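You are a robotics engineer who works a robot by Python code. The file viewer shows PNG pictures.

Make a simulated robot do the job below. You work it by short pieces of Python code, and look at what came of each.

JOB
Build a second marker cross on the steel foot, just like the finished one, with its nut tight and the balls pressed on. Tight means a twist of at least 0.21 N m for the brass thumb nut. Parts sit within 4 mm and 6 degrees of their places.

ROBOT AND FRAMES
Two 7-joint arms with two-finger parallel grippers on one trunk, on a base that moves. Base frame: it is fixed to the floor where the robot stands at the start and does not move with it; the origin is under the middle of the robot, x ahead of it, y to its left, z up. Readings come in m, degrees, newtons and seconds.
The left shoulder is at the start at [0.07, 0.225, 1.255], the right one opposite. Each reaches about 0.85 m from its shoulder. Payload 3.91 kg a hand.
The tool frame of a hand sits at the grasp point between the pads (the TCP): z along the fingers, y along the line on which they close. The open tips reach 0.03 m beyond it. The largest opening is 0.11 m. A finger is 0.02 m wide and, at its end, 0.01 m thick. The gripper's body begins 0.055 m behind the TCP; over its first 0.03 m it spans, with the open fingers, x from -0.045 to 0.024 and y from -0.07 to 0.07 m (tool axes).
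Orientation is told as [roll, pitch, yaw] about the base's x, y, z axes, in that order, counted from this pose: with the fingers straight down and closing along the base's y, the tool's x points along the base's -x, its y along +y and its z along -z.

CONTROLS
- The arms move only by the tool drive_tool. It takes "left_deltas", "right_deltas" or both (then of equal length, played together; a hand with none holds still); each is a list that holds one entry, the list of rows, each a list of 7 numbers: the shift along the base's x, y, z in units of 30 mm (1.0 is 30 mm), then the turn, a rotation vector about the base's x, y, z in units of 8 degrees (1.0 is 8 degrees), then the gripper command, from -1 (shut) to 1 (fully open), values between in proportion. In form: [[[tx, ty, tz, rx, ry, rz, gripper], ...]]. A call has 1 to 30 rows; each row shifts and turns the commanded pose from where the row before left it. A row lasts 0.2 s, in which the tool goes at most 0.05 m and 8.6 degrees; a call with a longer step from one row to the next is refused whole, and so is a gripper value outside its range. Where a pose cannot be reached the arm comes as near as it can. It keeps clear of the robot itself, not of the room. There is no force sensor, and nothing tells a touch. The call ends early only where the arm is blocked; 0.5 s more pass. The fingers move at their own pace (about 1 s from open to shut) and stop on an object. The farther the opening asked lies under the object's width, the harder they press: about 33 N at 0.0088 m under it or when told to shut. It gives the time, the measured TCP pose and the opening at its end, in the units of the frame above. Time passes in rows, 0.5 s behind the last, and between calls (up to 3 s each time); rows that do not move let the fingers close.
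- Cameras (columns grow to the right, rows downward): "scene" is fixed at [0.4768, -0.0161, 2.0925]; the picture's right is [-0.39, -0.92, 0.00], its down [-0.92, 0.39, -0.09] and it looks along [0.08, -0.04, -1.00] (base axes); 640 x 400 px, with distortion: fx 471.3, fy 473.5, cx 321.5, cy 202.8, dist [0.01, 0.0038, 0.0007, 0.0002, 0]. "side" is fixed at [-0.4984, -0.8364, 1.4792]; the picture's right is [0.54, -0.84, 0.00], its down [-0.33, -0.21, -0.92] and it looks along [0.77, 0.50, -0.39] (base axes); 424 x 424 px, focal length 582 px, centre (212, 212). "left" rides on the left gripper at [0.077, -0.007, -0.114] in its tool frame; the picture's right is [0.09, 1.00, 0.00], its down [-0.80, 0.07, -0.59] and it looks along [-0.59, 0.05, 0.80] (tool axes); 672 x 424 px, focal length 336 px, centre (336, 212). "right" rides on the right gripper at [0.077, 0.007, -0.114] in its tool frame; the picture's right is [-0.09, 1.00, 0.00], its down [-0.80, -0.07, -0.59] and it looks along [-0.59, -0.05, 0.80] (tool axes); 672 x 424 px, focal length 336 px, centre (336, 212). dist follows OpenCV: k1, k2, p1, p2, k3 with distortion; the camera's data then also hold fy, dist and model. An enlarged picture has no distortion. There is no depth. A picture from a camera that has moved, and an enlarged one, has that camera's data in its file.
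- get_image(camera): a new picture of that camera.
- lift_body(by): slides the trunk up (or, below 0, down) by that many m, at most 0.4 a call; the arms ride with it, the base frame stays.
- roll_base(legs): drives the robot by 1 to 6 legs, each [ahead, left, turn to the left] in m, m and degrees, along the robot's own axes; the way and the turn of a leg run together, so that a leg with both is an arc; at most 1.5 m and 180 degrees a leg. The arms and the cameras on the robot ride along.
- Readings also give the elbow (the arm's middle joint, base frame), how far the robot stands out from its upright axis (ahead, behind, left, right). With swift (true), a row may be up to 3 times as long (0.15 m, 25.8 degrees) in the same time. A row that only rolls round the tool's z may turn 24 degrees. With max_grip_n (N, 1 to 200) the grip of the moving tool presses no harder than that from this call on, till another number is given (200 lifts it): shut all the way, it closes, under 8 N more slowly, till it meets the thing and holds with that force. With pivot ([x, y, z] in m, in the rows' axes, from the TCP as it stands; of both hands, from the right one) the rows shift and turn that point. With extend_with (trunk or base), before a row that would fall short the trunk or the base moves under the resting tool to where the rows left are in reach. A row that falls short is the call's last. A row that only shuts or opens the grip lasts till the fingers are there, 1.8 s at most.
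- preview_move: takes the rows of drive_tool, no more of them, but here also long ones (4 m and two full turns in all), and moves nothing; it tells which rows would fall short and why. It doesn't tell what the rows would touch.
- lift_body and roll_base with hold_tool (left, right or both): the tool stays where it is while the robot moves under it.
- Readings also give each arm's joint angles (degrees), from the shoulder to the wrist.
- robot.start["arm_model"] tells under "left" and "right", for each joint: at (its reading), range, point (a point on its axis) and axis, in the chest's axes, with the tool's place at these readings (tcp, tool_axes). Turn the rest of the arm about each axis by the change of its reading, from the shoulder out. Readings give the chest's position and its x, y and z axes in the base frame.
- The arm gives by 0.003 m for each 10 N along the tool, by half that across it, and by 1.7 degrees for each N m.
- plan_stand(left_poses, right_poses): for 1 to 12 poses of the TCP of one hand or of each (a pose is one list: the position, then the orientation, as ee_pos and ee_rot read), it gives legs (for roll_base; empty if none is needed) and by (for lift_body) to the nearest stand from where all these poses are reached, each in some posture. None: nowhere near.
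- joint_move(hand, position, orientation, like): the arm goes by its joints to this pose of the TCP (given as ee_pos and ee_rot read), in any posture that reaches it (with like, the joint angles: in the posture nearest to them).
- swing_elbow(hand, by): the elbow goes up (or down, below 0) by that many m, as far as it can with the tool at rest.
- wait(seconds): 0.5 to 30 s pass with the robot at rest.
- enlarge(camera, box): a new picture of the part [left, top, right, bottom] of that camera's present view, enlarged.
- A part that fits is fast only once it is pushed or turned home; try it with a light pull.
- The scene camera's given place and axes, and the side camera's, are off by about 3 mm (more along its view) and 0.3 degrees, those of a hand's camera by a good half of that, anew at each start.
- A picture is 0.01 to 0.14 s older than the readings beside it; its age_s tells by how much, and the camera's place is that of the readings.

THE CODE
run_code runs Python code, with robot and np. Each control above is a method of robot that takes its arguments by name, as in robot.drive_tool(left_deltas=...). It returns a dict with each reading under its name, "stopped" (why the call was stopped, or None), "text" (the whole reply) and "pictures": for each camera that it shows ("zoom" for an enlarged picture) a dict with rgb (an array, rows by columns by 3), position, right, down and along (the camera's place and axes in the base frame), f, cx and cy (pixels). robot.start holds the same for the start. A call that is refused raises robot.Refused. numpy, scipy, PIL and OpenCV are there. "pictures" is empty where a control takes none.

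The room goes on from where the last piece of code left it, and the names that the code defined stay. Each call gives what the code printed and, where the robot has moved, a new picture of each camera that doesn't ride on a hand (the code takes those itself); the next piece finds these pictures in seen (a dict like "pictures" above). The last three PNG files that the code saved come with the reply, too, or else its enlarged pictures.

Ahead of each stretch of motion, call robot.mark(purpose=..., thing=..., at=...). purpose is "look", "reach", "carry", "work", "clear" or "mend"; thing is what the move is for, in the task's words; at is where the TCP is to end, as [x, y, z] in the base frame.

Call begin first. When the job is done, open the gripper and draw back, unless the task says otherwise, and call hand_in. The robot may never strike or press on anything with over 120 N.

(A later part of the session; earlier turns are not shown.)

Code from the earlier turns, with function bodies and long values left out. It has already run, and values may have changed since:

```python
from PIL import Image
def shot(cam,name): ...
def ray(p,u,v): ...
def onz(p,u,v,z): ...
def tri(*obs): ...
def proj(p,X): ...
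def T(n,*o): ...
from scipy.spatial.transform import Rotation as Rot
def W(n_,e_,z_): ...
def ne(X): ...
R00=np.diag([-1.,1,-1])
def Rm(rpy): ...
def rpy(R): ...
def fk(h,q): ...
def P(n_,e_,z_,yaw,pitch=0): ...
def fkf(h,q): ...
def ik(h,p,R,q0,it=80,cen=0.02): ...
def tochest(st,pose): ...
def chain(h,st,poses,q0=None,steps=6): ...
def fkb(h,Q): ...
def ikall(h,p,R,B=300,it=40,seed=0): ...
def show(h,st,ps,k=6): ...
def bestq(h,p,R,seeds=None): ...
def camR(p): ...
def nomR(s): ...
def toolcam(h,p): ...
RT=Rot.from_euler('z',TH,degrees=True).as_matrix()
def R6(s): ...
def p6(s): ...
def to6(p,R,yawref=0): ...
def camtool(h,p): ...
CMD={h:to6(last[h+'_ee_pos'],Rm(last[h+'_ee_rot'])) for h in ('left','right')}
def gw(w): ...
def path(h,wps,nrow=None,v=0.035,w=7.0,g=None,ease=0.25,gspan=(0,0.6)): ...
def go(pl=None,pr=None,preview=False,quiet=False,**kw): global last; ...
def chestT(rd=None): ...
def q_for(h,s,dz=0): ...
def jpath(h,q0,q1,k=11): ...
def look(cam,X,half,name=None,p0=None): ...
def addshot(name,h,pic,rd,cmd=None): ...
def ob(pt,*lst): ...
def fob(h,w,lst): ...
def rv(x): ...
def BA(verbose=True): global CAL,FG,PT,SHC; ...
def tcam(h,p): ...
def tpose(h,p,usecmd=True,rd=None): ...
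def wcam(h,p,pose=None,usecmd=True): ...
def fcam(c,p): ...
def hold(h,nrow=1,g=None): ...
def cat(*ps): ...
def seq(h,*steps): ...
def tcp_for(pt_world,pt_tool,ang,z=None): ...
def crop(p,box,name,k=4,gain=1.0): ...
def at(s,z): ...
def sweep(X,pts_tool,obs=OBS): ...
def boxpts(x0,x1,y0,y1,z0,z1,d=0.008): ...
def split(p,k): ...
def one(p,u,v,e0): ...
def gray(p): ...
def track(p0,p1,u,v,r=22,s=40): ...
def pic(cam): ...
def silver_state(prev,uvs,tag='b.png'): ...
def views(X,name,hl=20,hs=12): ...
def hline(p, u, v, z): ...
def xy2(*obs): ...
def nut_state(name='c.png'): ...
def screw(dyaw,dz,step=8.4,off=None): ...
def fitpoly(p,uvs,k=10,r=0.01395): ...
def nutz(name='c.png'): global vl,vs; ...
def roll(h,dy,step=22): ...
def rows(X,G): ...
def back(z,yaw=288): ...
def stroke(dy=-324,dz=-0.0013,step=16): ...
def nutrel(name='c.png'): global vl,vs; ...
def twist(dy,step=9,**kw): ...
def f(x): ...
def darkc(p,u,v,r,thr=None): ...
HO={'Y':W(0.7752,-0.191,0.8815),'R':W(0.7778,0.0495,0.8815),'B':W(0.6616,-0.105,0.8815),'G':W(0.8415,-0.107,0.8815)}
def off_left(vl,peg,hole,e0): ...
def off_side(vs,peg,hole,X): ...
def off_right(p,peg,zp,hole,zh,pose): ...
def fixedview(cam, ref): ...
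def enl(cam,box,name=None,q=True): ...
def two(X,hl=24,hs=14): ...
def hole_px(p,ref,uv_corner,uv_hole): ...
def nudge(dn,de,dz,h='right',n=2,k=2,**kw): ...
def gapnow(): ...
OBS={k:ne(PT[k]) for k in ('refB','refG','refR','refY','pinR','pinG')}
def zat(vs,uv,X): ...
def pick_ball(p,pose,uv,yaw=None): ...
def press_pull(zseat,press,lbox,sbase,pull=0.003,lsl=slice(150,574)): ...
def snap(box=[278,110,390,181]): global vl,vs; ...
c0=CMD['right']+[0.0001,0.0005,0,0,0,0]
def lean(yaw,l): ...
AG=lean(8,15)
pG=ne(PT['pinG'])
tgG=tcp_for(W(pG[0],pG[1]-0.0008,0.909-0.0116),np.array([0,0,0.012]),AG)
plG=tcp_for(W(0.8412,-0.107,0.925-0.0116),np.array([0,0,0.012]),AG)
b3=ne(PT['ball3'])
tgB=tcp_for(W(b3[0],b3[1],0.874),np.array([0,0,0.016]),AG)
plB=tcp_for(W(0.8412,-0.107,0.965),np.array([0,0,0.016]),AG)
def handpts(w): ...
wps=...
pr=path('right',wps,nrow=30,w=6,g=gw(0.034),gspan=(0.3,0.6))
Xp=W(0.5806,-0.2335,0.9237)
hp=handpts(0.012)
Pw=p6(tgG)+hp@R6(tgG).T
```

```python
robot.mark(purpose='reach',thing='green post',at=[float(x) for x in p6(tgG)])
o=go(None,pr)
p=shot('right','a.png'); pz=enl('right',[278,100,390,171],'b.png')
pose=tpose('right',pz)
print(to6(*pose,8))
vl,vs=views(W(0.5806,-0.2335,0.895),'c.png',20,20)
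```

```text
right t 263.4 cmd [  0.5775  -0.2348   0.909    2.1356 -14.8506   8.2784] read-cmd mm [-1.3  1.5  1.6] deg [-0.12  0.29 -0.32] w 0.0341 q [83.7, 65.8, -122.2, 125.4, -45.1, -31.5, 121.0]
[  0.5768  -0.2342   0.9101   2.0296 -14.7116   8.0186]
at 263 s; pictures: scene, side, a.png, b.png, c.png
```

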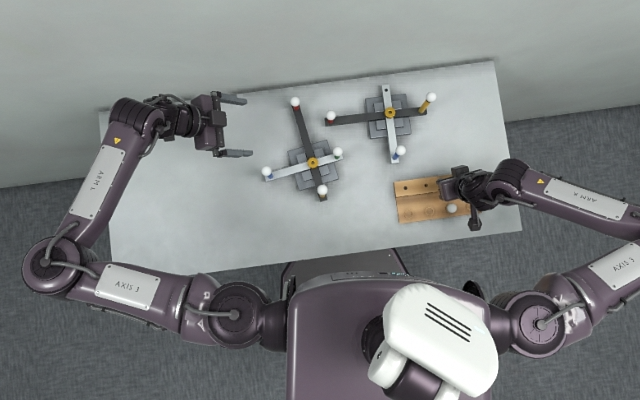

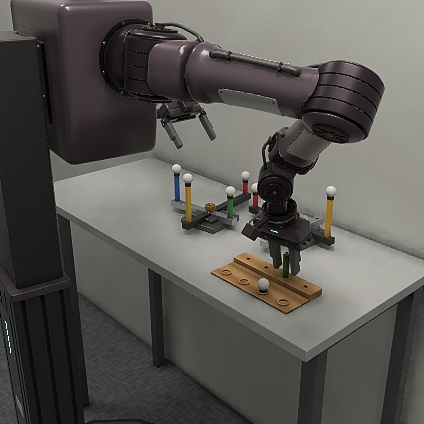

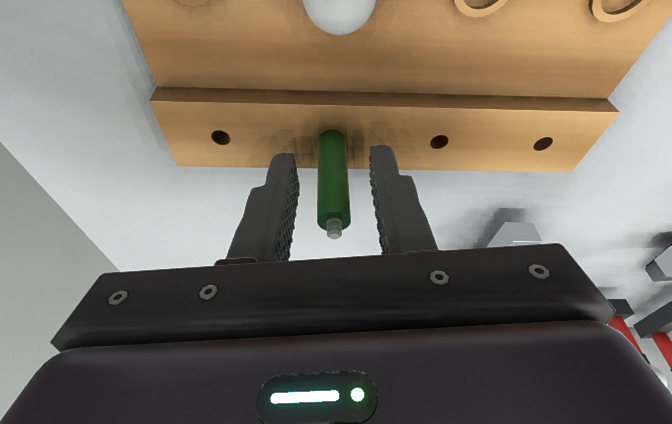

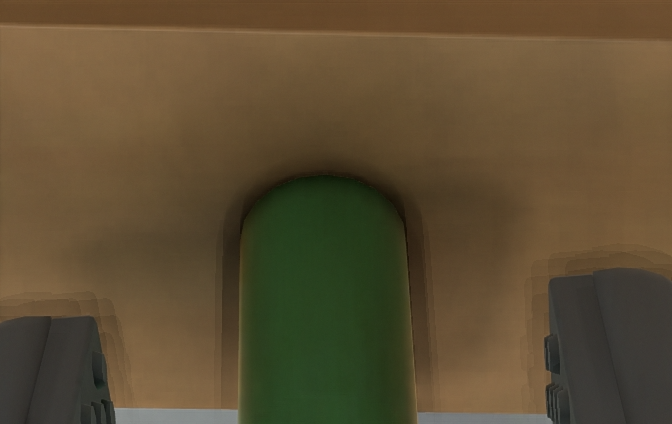

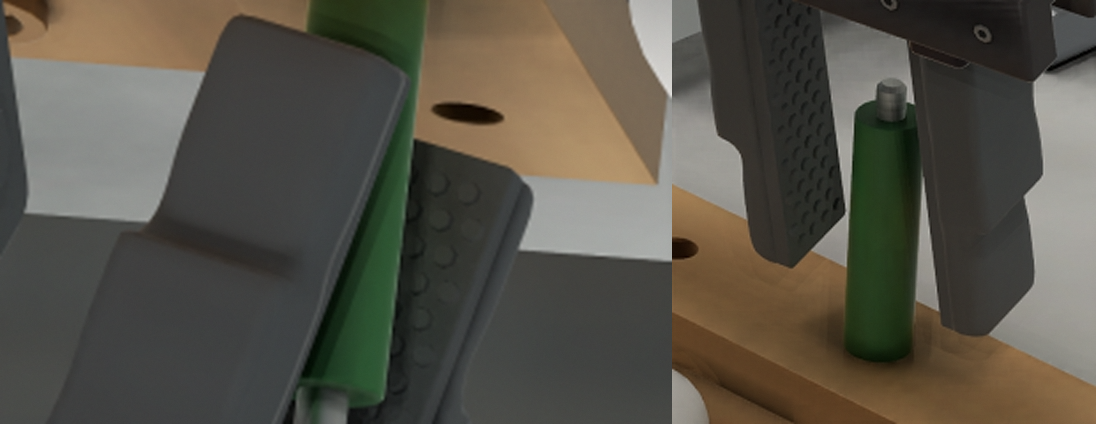

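```python
robot.mark(purpose='reach',thing='green post',at=[float(x) for x in p6(tgG)])
o=go(None,seq('right',lambda:hold('right',1,-1),lambda:hold('right',1)))
pz=enl('right',[278,100,390,171],'b.png'); pose=tpose('right',pz); print(to6(*pose,8))
zG0=pz
pegG=pose[1].T@(W(0.5806,-0.2335,0.8515)-pose[0]); print('peg bottom in tool',pegG)
hov=CMD['right']+np.r_[ne(HO['G'])[:2]-[0.5806,-0.2335],0.016+0.014+0.005,0,0,0]; print(hov, ne(HO['G']))
c0=CMD['right']
pc=path('right',[at(c0,0.935),np.r_[0.60,-0.22,0.975,AG],np.r_[0.70,-0.155,1.005,AG],np.r_[0.80,-0.112,0.995,AG],at(hov,0.962),hov],nrow=20)
postpts=np.array([pegG+R6(c0).T@np.array([0,0,t]) for t in np.linspace(0,0.07,10)])
sweep(pc[0],np.vstack([handpts(0.012),postpts]),{k:v for k,v in OBS.items() if k!='pinG'})
print(pc[0][:,:3])
o=go(None,pc,preview=True)
```

```text
right t 265.1 cmd [  0.5775  -0.2348   0.909    2.1356 -14.8506   8.2784] read-cmd mm [-0.9  1.3  2.1] deg [-0.26 -0.24 -0.36] w 0.0129 q [83.7, 65.9, -122.2, 125.5, -44.8, -31.9, 120.8]
[  0.5772  -0.2344   0.9101   1.9492 -14.9867   8.0406]
peg bottom in tool [0.0119 0.0005 0.0574]
[  0.8381  -0.1083   0.944    2.1356 -14.8506   8.2784] [ 0.8412 -0.107   0.8815]
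clear {'refB': 0.28, 'refG': 0.129, 'refR': 0.17, 'refY': 0.187, 'Yball': 0.019, 'Bball': 0.03, 'Rball': 0.094} n max 0.875
[[ 0.5775 -0.2348  0.909 ]
 [ 0.5775 -0.2348  0.9116]
 [ 0.5775 -0.2348  0.9194]
 [ 0.5775 -0.2348  0.9317]
 [ 0.5804 -0.2328  0.9484]
 [ 0.5928 -0.2247  0.9683]
 [ 0.6082 -0.2145  0.9803]
 [ 0.6263 -0.2019  0.9893]
 [ 0.6471 -0.1876  0.9968]
 [ 0.6692 -0.173   1.0021]
 [ 0.6916 -0.1596  1.0048]
 [ 0.7136 -0.1478  1.0048]
 [ 0.737  -0.1356  1.0036]
 [ 0.7607 -0.1243  1.0013]
 [ 0.7838 -0.1157  0.9981]
 [ 0.8053 -0.1113  0.9934]
 [ 0.8271 -0.1092  0.9801]
 [ 0.8375 -0.1083  0.9657]
 [ 0.8381 -0.1083  0.9546]
 [ 0.8381 -0.1083  0.9467]
 [ 0.8381 -0.1083  0.944 ]]
right_deltas 20 max step 0.027046525810611642 0.0
every row is in reach
at 265 s; pictures: scene, side, b.png
```

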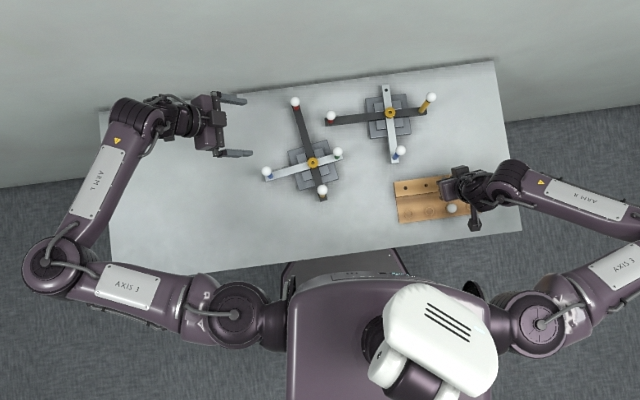

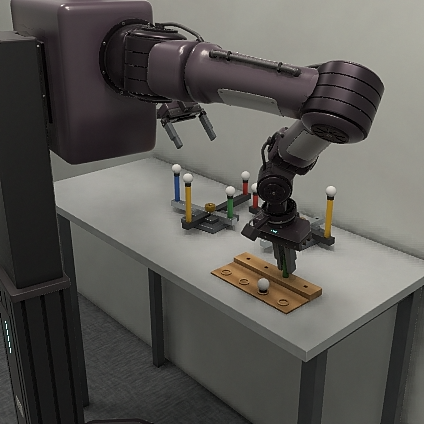

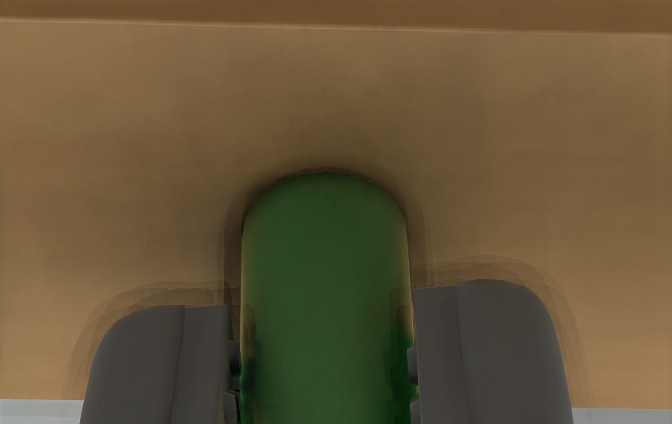

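```python
robot.mark(purpose='carry',thing='green post',at=[float(x) for x in p6(hov)])
o=go(None,pc)
pz=enl('right',[278,100,390,171],'b.png'); pose=tpose('right',pz); print(to6(*pose,8))
p=shot('right','a.png')
vl,vs=views(HO['G']+[0,0,0.004],'c.png',20,12)
lbox,sbox=vl['box'] if 'box' in vl else None, vs['box'] if 'box' in vs else None
print(lbox,sbox)
```

```text
right t 270.2 cmd [  0.8381  -0.1083   0.944    2.1356 -14.8506   8.2784] read-cmd mm [0.1 1.3 2.3] deg [-0.26 -0.24 -0.36] w 0.0129 q [87.7, 16.8, -111.2, 72.6, -56.8, -5.9, 130.4]
[  0.8379  -0.1077   0.9458   1.9541 -14.9624   8.0507]
[np.float64(363.99644741680197), np.float64(142.15618436168685), np.float64(403.99644741680197), np.float64(167.3942795997821)] [np.float64(305.29377202464605), np.float64(204.9978096433434), np.float64(329.29377202464605), np.float64(228.9978096433434)]
at 270 s; pictures: scene, side, b.png, a.png, c.png
```

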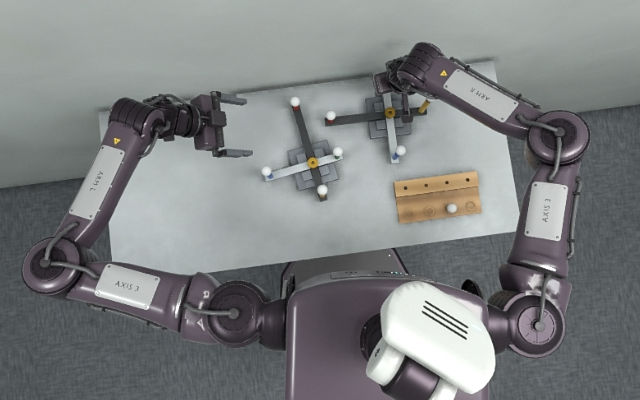

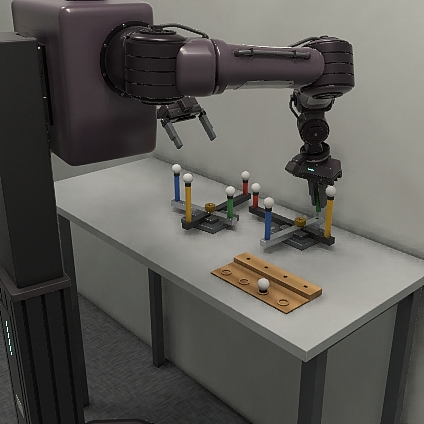

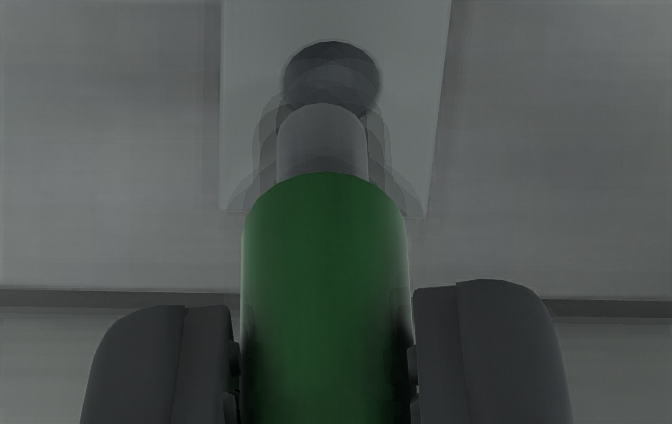

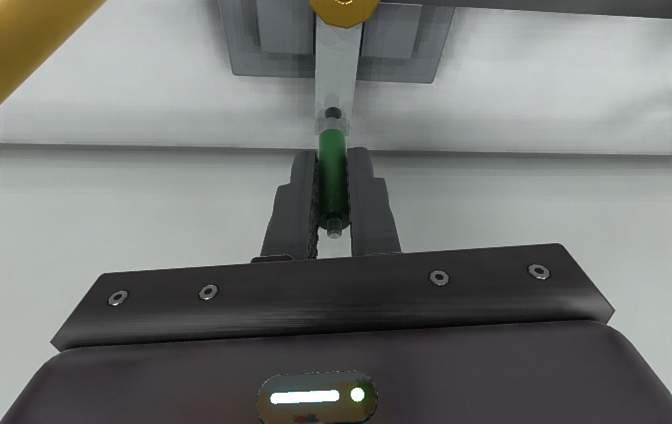

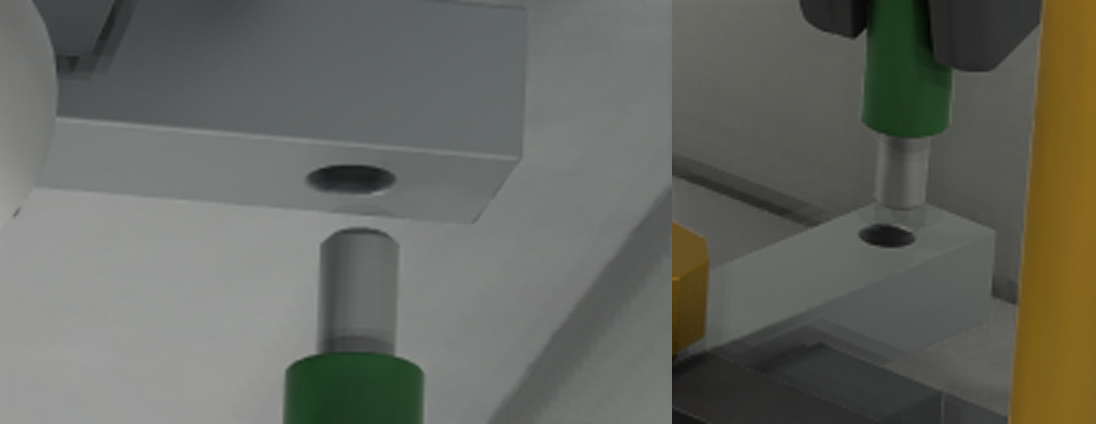

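```python
off_left(vl,(359.5,238),(351.5,179),-0.107)
off_side(vs,(229.5,201),(215,235.5),HO['G'])
off_right(pz,(322,137),pegG[2],(332,77),0.8815,pose)
print(onz(tcam('right',pz),322,137,pegG[2]), ne(onz(wcam('right',pz,pose=pose),332,77,0.8815)))
from PIL import ImageOps
a=ImageOps.autocontrast(Image.fromarray(pz['rgb'][20:200,240:420])).resize((720,720),Image.LANCZOS); a.save('a.png')
```

```text
left: hole-peg n -1.04 mm, gap 6.1 mm [ 0.8426 -0.107   0.8815]
side: hole-peg along [-0.6  0.8] 1.85 mm
right: hole-peg [-2.14  0.9  -5.89]
[0.0113 0.0001 0.0574] [ 0.8398 -0.1063  0.8815]
at 270 s; pictures: a.png
```

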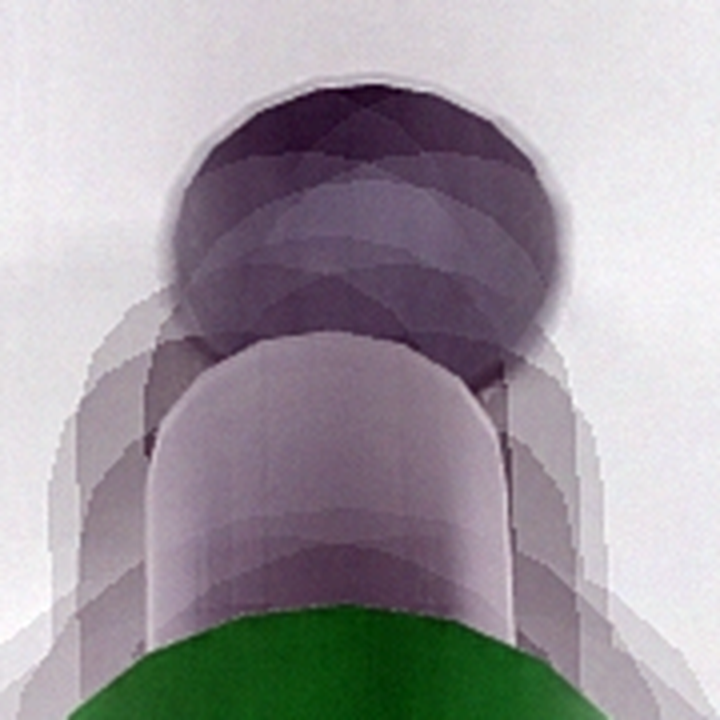

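```python
robot.mark(purpose='carry',thing='green post',at=[float(x) for x in p6(CMD['right']+[-0.0013,0.0011,-0.0195,0,0,0])])
o=nudge(-1.3,1.1,-3.5)
pz=snap([278,100,390,171]); pose=tpose('right',pz); print(to6(*pose,8))
```

```text
right t 271.1 cmd [  0.8368  -0.1072   0.9405   2.1356 -14.8506   8.2784] read-cmd mm [0.6 0.8 1. ] deg [-0.26 -0.24 -0.36] w 0.0129 q [87.2, 16.5, -111.2, 72.4, -56.6, -6.2, 130.4]
[  0.8371  -0.1065   0.9416   2.0065 -14.9886   8.0434]
at 271 s; pictures: scene, side, b.png, c.png
```

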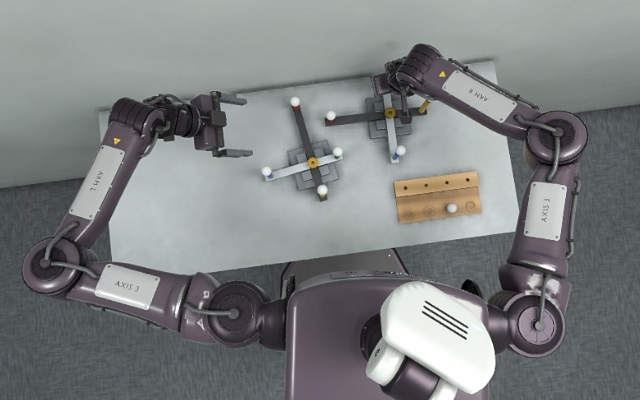

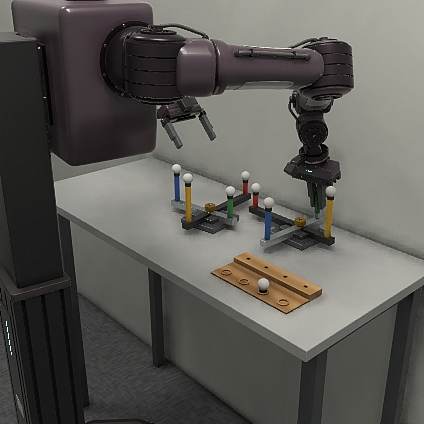

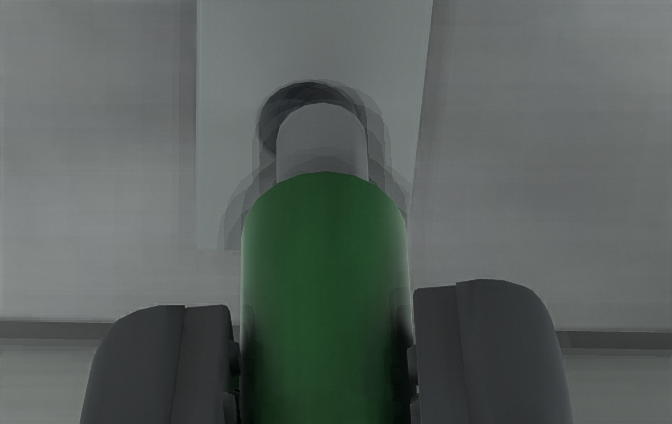

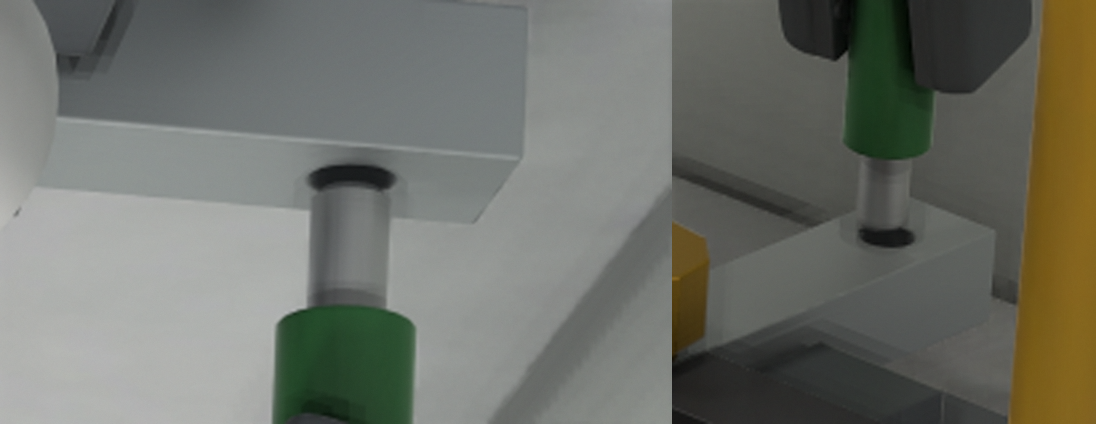

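```python
off_left(vl,(350.5,191),(351.5,179),-0.107)
off_side(vs,(212.5,224),(215,235.5),HO['G'])
off_right(pz,(322,133),pegG[2],(309.5,119),0.8815,pose)
a=ImageOps.autocontrast(Image.fromarray(pz['rgb'][50:230,230:410])).resize((720,720),Image.LANCZOS); a.save('a.png')
a=Image.fromarray(vs['rgb'][150:270,155:275]).resize((720,720),Image.LANCZOS); a.save('b.png')
```

```text
left: hole-peg n 0.05 mm, gap 1.3 mm [ 0.8426 -0.107   0.8815]
side: hole-peg along [-0.61  0.8 ] -0.52 mm
right: hole-peg [-0.26 -1.1  -1.62]
at 271 s; pictures: a.png, b.png
```

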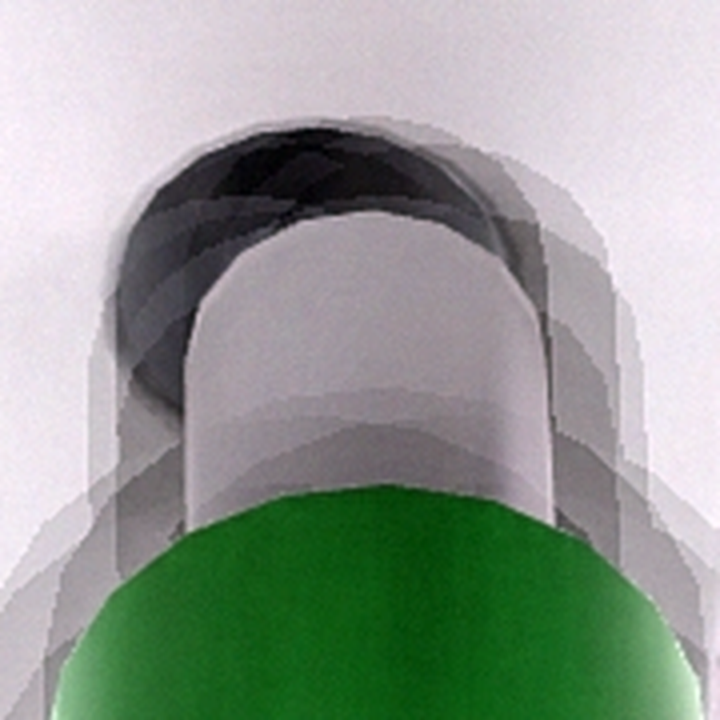

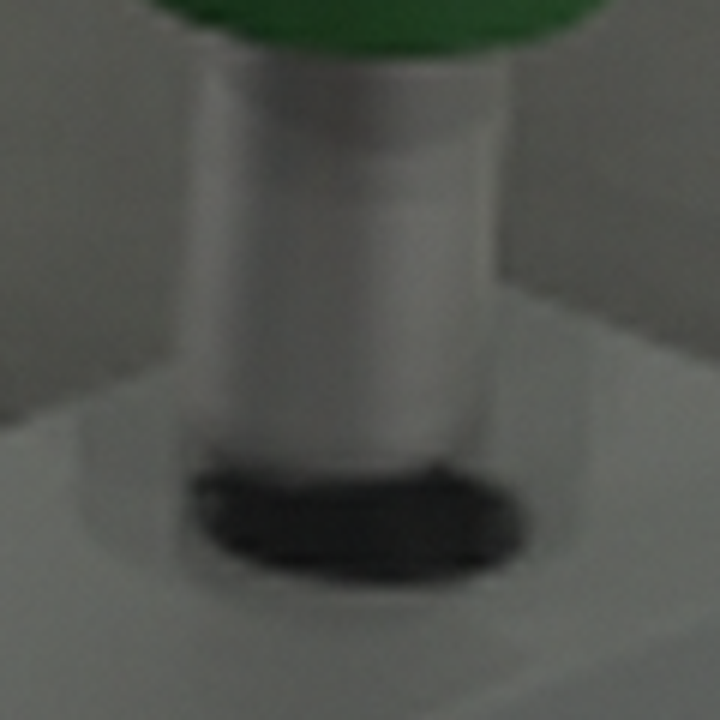

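```python
o=nudge(0.1,-0.7,-0.2)
pz=snap([278,100,390,171]); pose=tpose('right',pz); print(to6(*pose,8))
```

```text
right t 272.0 cmd [  0.8369  -0.1079   0.9403   2.1356 -14.8506   8.2784] read-cmd mm [0.5 1.5 1.3] deg [-0.26 -0.24 -0.36] w 0.0129 q [87.2, 16.5, -111.2, 72.4, -56.6, -6.2, 130.4]
[  0.8371  -0.1067   0.9416   2.0065 -14.9886   8.0434]
at 272 s; pictures: scene, side, b.png, c.png
```

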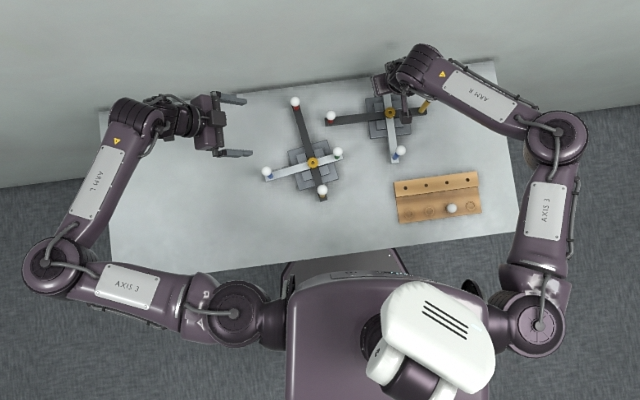

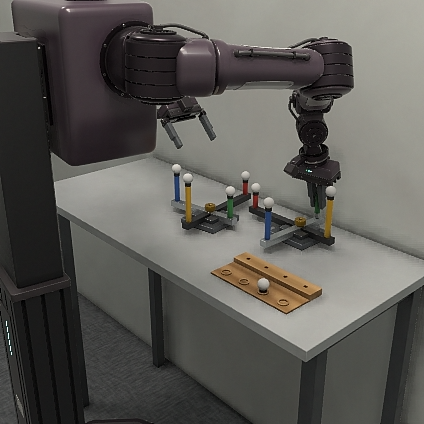

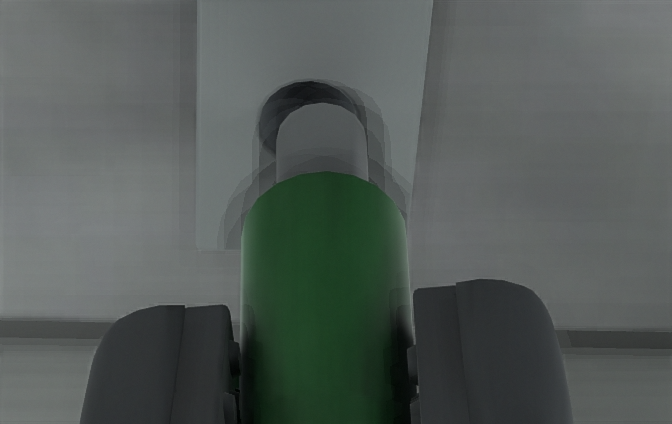

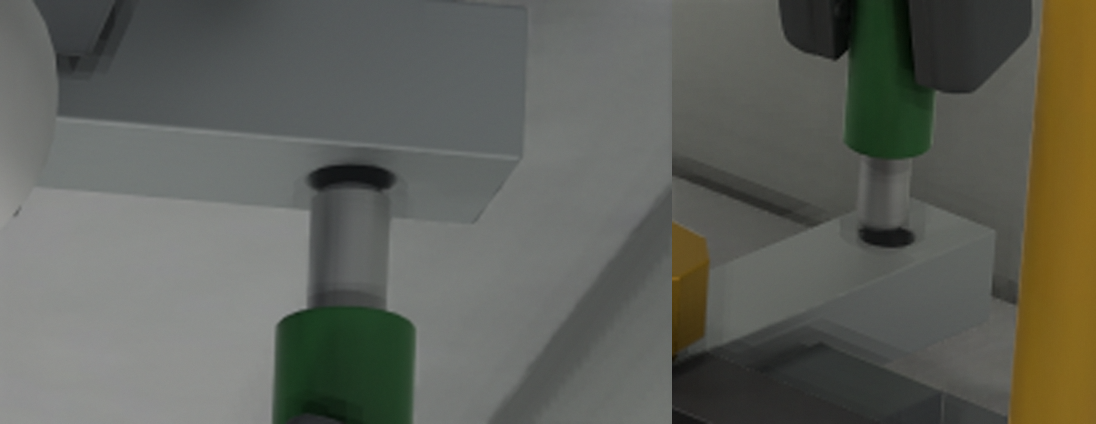

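```python
o=nudge(0.0,-0.6,-0.5)
pz=snap([278,100,390,171]); pose=tpose('right',pz); print(to6(*pose,8))
```

```text
right t 272.9 cmd [  0.8369  -0.1085   0.9398   2.1356 -14.8506   8.2784] read-cmd mm [-0.7  0.9  0.6] deg [-0.26 -0.24 -0.36] w 0.0129 q [87.1, 16.7, -111.3, 72.5, -56.5, -6.3, 130.4]
[  0.8363  -0.1078   0.9408   1.9841 -14.9989   8.0321]
at 273 s; pictures: scene, side, b.png, c.png
```

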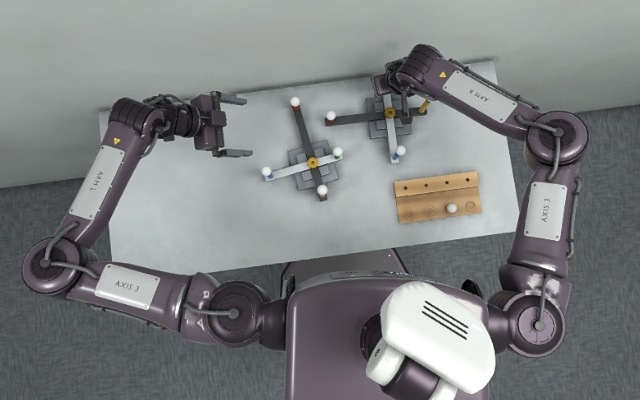

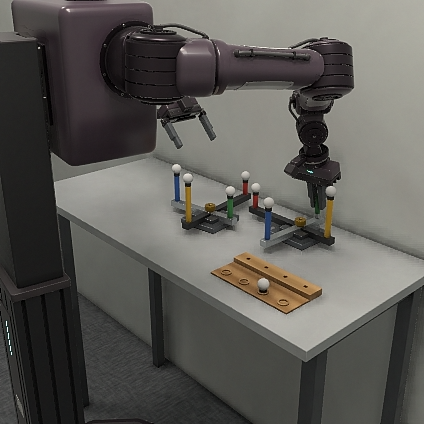

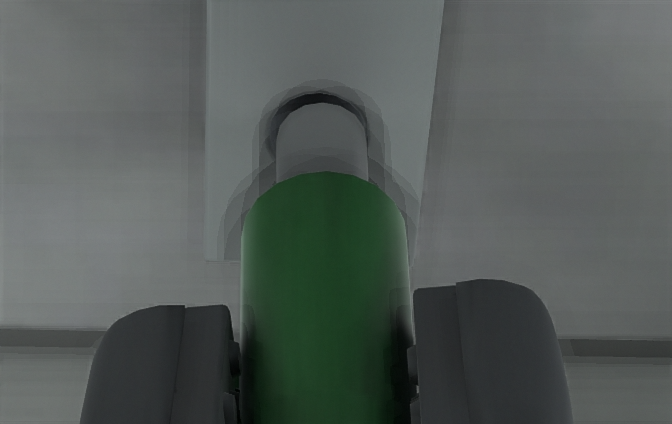

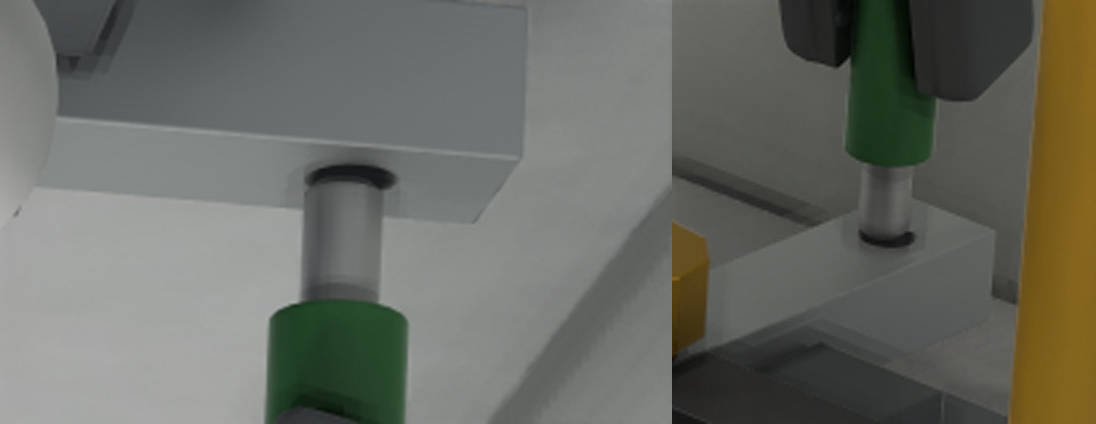

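```python
c0=CMD['right']
p=seq('right',lambda:path('right',[c0+[0.0007,0,-0.0003,0,0,0]],nrow=1),lambda:path('right',[c0+[0.0006,0,-0.004,0,0,0]],nrow=3),lambda:hold('right',1))
o=go(None,p)
pz=snap([278,100,390,171]); pose=tpose('right',pz); print(to6(*pose,8))
```

```text
right t 274.0 cmd [  0.8375  -0.1085   0.9358   2.1356 -14.8506   8.2784] read-cmd mm [-0.6 -0.4  1.1] deg [-0.07 -0.11 -0.31] w 0.0129 q [86.6, 16.7, -111.3, 71.9, -55.9, -6.2, 129.8]
[  0.8369  -0.1083   0.9369   2.1041 -14.9253   8.0676]
at 274 s; pictures: scene, side, b.png, c.png
```

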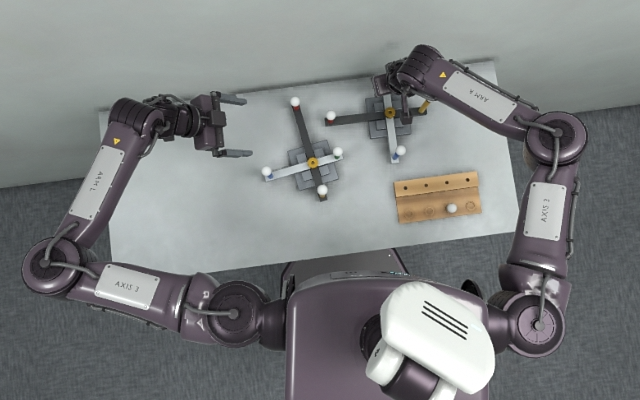

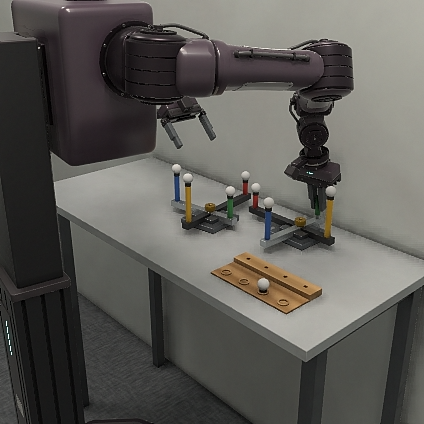

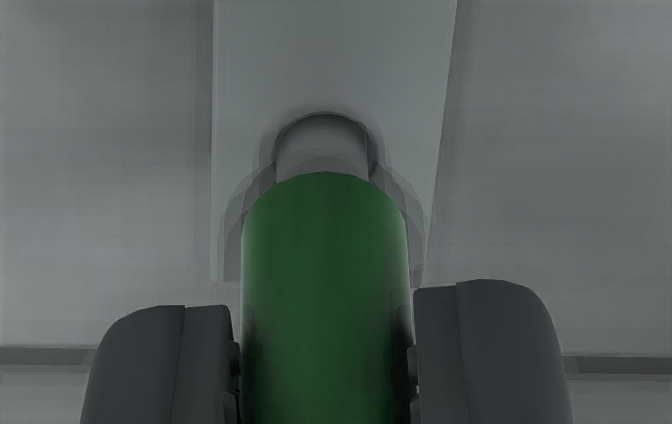

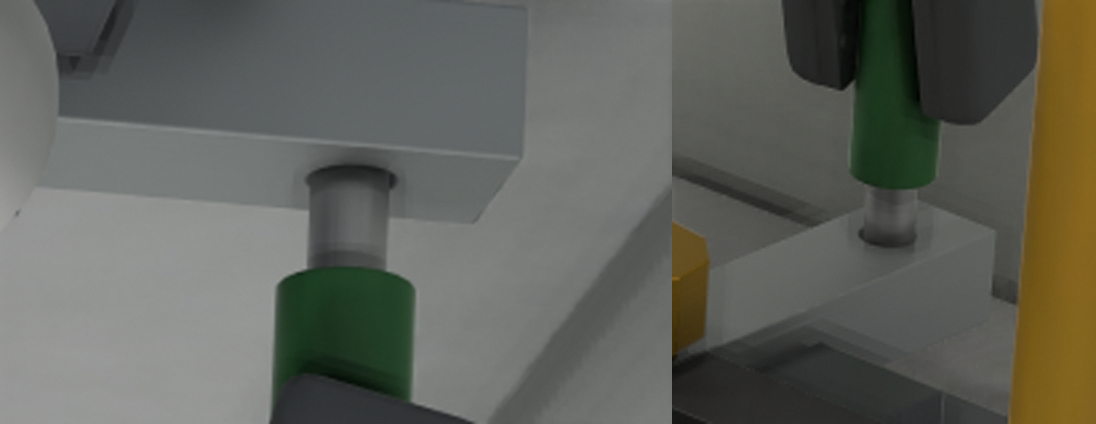

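```python
c0=CMD['right']; tg=at(c0+[0,0.0004,0,0,0,0],0.9243)
o=go(None,seq('right',lambda:path('right',[tg],nrow=4),lambda:hold('right',1)))
pz=snap([278,100,390,171]); pose=tpose('right',pz); print(to6(*pose,8))
shot('right','a.png');
```

```text
right t 275.1 cmd [  0.8375  -0.1081   0.9243   2.1356 -14.8506   8.2784] read-cmd mm [-1.   0.4  1.9] deg [-0.15 -0.22 -0.33] w 0.0129 q [85.4, 16.2, -111.7, 70.8, -55.1, -6.8, 129.4]
[  0.8369  -0.108    0.926    2.0233 -15.0123   8.0242]
at 275 s; pictures: scene, side, b.png, c.png, a.png
```

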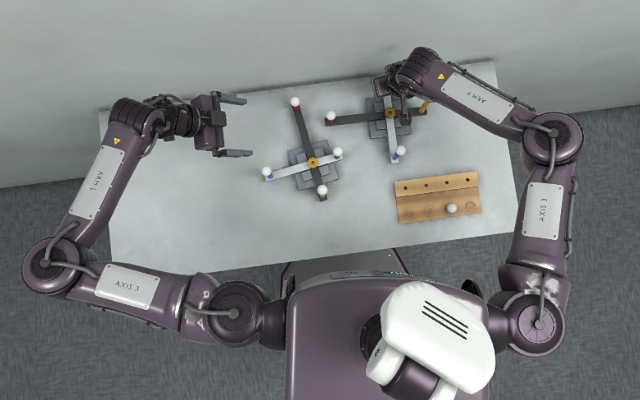

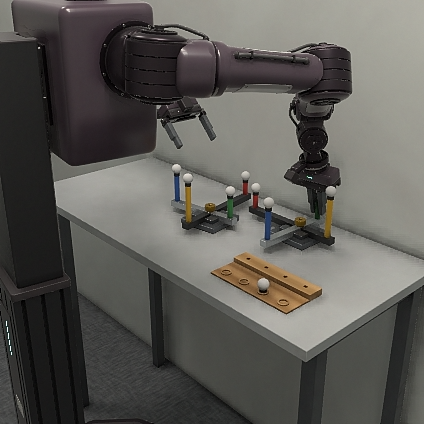

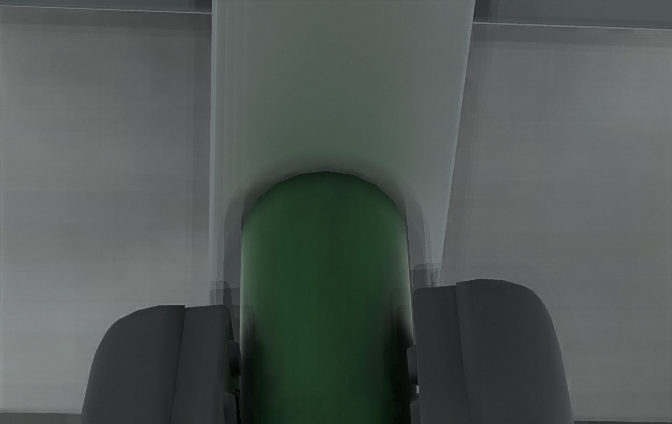

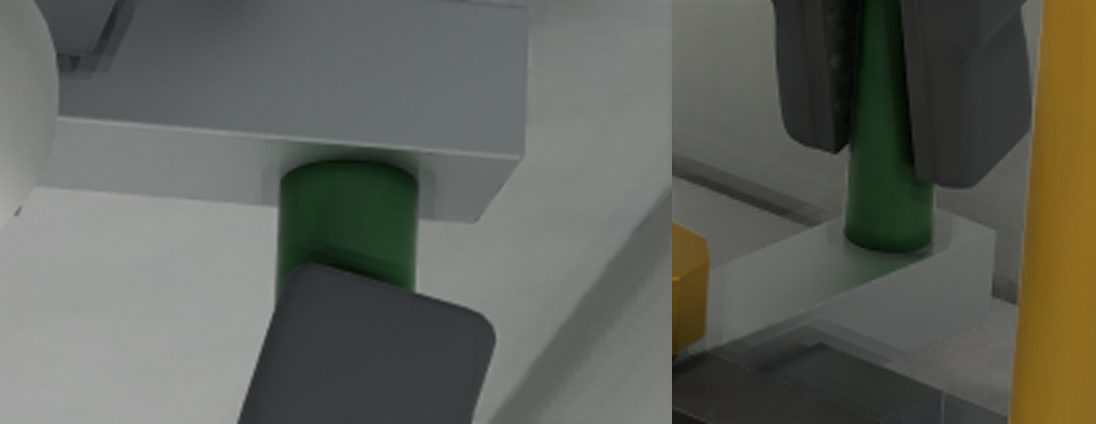

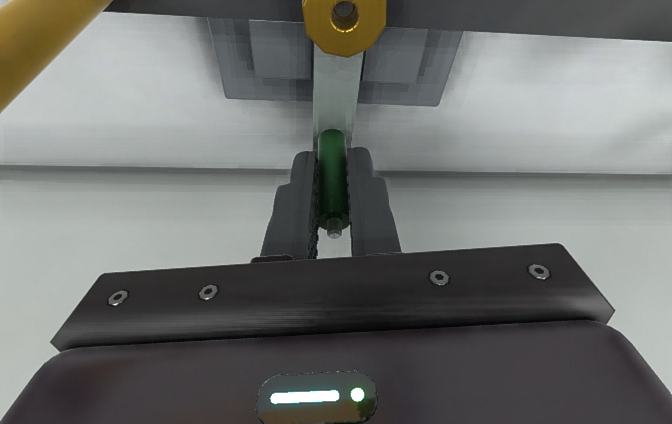

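```python
pp=enl('right',[306,205,362,240],'a.png'); poseG=tpose('right',pp); print(to6(*poseG,8))
c0=CMD['right']; cG=c0.copy()
OBS.pop('pinG',None); OBS['Gpin']=np.array([0.8412,-0.107,0.93])
print(ne(PT['ball3']), R6(tgB).T@(PT['ball3']-p6(tgB)))
pb=seq('right',lambda:hold('right',1,gw(0.042)),lambda:path('right',[at(c0,0.955),np.r_[0.815,-0.111,0.99,AG],np.r_[0.70,-0.158,1.0,AG],np.r_[0.57,-0.22,0.97,AG],at(tgB,0.925),at(tgB,0.902)],nrow=21))
sweep(pb[0],handpts(0.042),OBS)
print(pb[0][:,:3])
o=go(None,pb,preview=True)
```

```text
[  0.8369  -0.108    0.926    2.0233 -15.0123   8.0242]
[ 0.5125 -0.234   0.874 ] [-0.     0.     0.016]
clear {'refB': 0.283, 'refG': 0.125, 'refR': 0.164, 'refY': 0.19, 'Yball': 0.008, 'Bball': 0.016, 'Rball': 0.086, 'Gpin': 0.008} n max 0.874
[[ 0.8375 -0.1081  0.9243]
 [ 0.8375 -0.1081  0.9243]
 [ 0.8375 -0.1081  0.9272]
 [ 0.8375 -0.1081  0.9356]
 [ 0.8375 -0.1081  0.9489]
 [ 0.8344 -0.1084  0.9675]
 [ 0.8186 -0.1105  0.9883]
 [ 0.7978 -0.1155  0.9935]
 [ 0.7723 -0.1253  0.9967]
 [ 0.7442 -0.1378  0.9988]
 [ 0.7159 -0.1508  0.9998]
 [ 0.6898 -0.1627  0.9998]
 [ 0.6643 -0.1755  0.9971]
 [ 0.6389 -0.1889  0.9921]
 [ 0.6139 -0.2019  0.9853]
 [ 0.5894 -0.213   0.9772]
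 [ 0.5654 -0.2213  0.9682]
 [ 0.5365 -0.2285  0.955 ]
 [ 0.5154 -0.2332  0.9397]
 [ 0.5084 -0.2346  0.9259]
 [ 0.5084 -0.2346  0.9137]
 [ 0.5084 -0.2346  0.905 ]
 [ 0.5084 -0.2346  0.902 ]]
right_deltas 22 max step 0.03254258480792139 0.0
every row is in reach
at 275 s; pictures: scene, side, a.png
```

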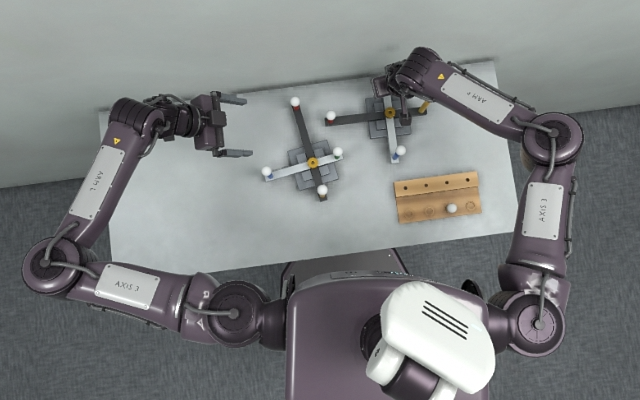

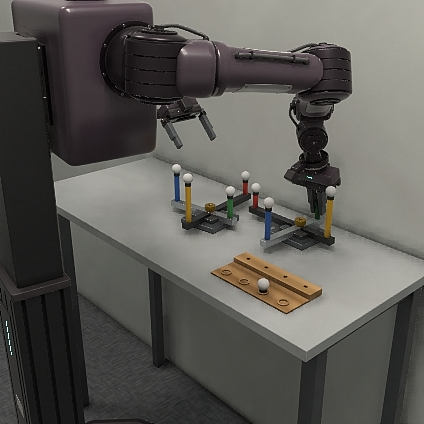

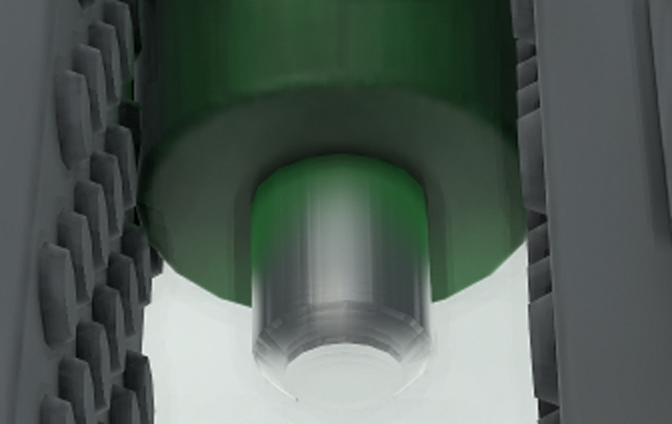

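```python
print('pin top',ne(onz(wcam('right',pp,pose=poseG),342,375,0.9397)))
pb=seq('right',lambda:hold('right',1,gw(0.042)),lambda:path('right',[at(c0,0.96),np.r_[0.818,-0.108,1.0,AG],np.r_[0.76,-0.118,1.022,AG],np.r_[0.68,-0.175,1.018,AG],np.r_[0.57,-0.222,0.975,AG],at(tgB,0.925),at(tgB,0.902)],nrow=22))
sweep(pb[0],handpts(0.042),OBS)
sweep(pb[0][:4],handpts(0.042),OBS)
sweep(pb[0][4:],handpts(0.042),OBS)
o=go(None,pb,preview=True)
```

```text
pin top [ 0.8414 -0.1075  0.9397]
clear {'refB': 0.283, 'refG': 0.125, 'refR': 0.164, 'refY': 0.189, 'Yball': 0.013, 'Bball': 0.025, 'Rball': 0.086, 'Gpin': 0.008} n max 0.874
clear {'refB': 0.283, 'refG': 0.125, 'refR': 0.164, 'refY': 0.221, 'Yball': 0.013, 'Bball': 0.044, 'Rball': 0.086, 'Gpin': 0.008} n max 0.874
clear {'refB': 0.283, 'refG': 0.13, 'refR': 0.172, 'refY': 0.189, 'Yball': 0.018, 'Bball': 0.025, 'Rball': 0.096, 'Gpin': 0.008} n max 0.874
right_deltas 23 max step 0.033112925021966555 0.0
every row is in reach
at 275 s; pictures: scene, side
```

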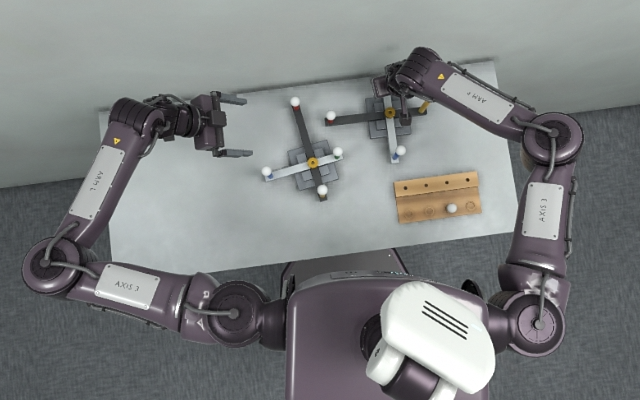

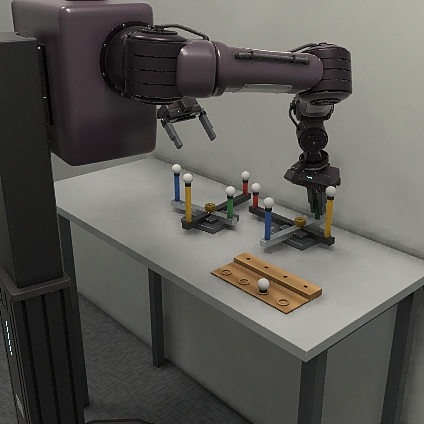

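```python
p1,p2=split(pb,1)
robot.mark(purpose='clear',thing='green post',at=[float(x) for x in p6(CMD['right'])])
o=go(None,p1,quiet=True); print(o['right_gripper_width'])
robot.mark(purpose='reach',thing='ball for the green post',at=[float(x) for x in p6(tgB)])
o=go(None,p2)
pz=enl('right',[278,110,390,181],'b.png'); pose=tpose('right',pz); print(to6(*pose,8))
shot('right','a.png')
vl,vs=views(W(0.8412,-0.107,0.912),'c.png',40,20)
```

```text
0.042
right t 281.4 cmd [  0.5084  -0.2346   0.902    2.1356 -14.8506   8.2784] read-cmd mm [1.2 0.4 2.5] deg [-0.22 -0.13 -0.54] w 0.042 q [78.7, 76.6, -126.2, 134.2, -37.0, -39.8, 110.9]
[  0.5089  -0.2346   0.9043   2.032  -14.9889   7.9876]
at 281 s; pictures: scene, side, b.png, a.png, c.png
```

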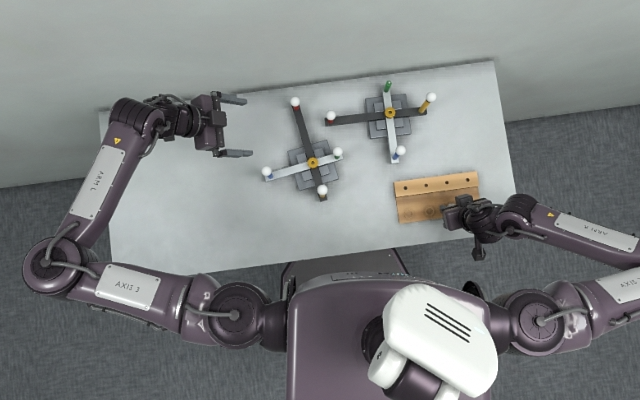

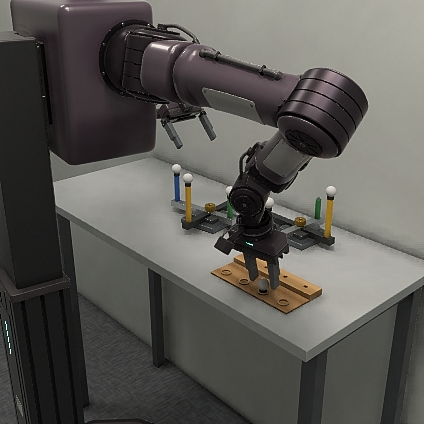

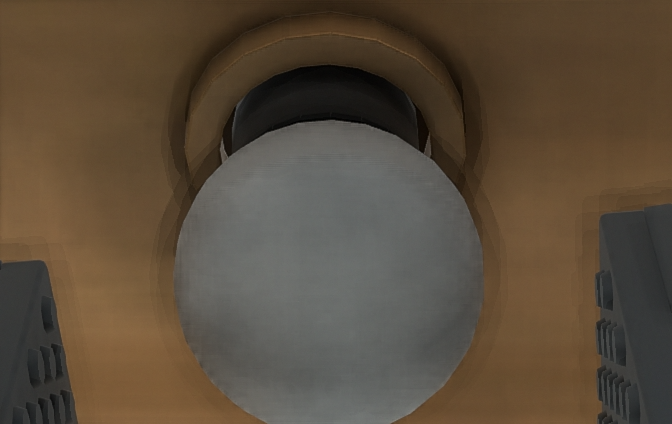

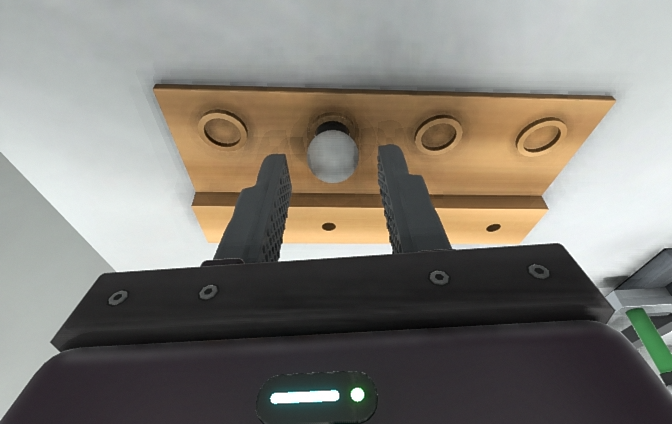

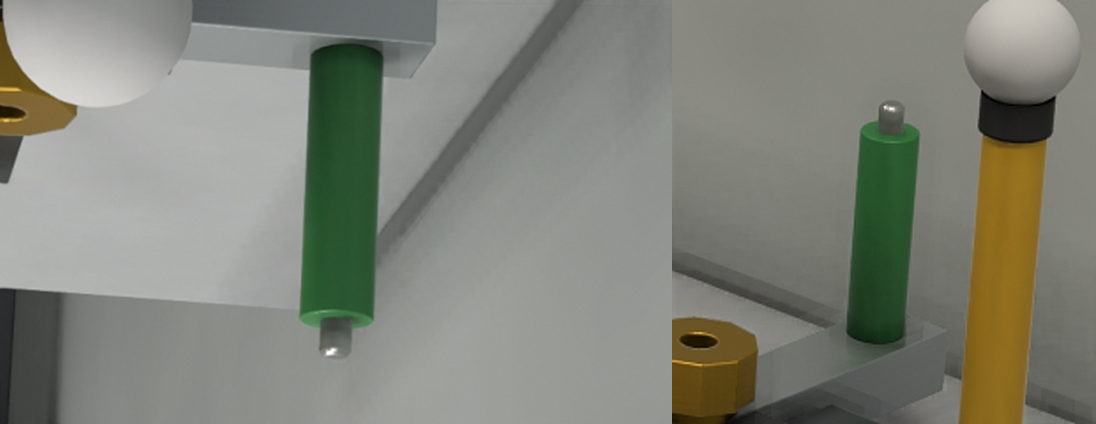

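```python
wc=wcam('right',pz,pose=pose); bc=onz(wc,329.5,275,0.874); print('ball',ne(bc))
want=bc-pose[1]@np.array([0,0,0.0155]); dw=ne(want-pose[0]); print('shift mm',(dw*1000).round(1))
tg=CMD['right']+[dw[0],dw[1],0,0,0,0]; tg[2]=0.8880
print(tg)
assert np.abs(dw[:2]).max()<0.003
robot.mark(purpose='reach',thing='ball for the green post',at=[float(x) for x in p6(tg)])
o=go(None,seq('right',lambda:path('right',[tg],nrow=4),lambda:hold('right',1),lambda:hold('right',1,-1),lambda:hold('right',1)))
q=enl('right',[278,130,390,215],'a.png'); poseB=tpose('right',q); print(to6(*poseB,8))
vl,vs=views(W(0.5125,-0.234,0.868),'c.png',20,12)
```

```text
ball [ 0.5109 -0.234   0.874 ]
shift mm [ -2.    0.1 -15.3]
[  0.5064  -0.2345   0.888    2.1356 -14.8506   8.2784]
right t 283.7 cmd [  0.5064  -0.2345   0.888    2.1356 -14.8506   8.2784] read-cmd mm [-0.6  1.7  2.1] deg [-0.4   0.05 -0.39] w 0.023 q [72.2, 76.2, -122.1, 132.5, -34.5, -40.7, 108.3]
[  0.5057  -0.2336   0.8899   1.9051 -14.8158   7.9948]
at 284 s; pictures: scene, side, a.png, c.png
```

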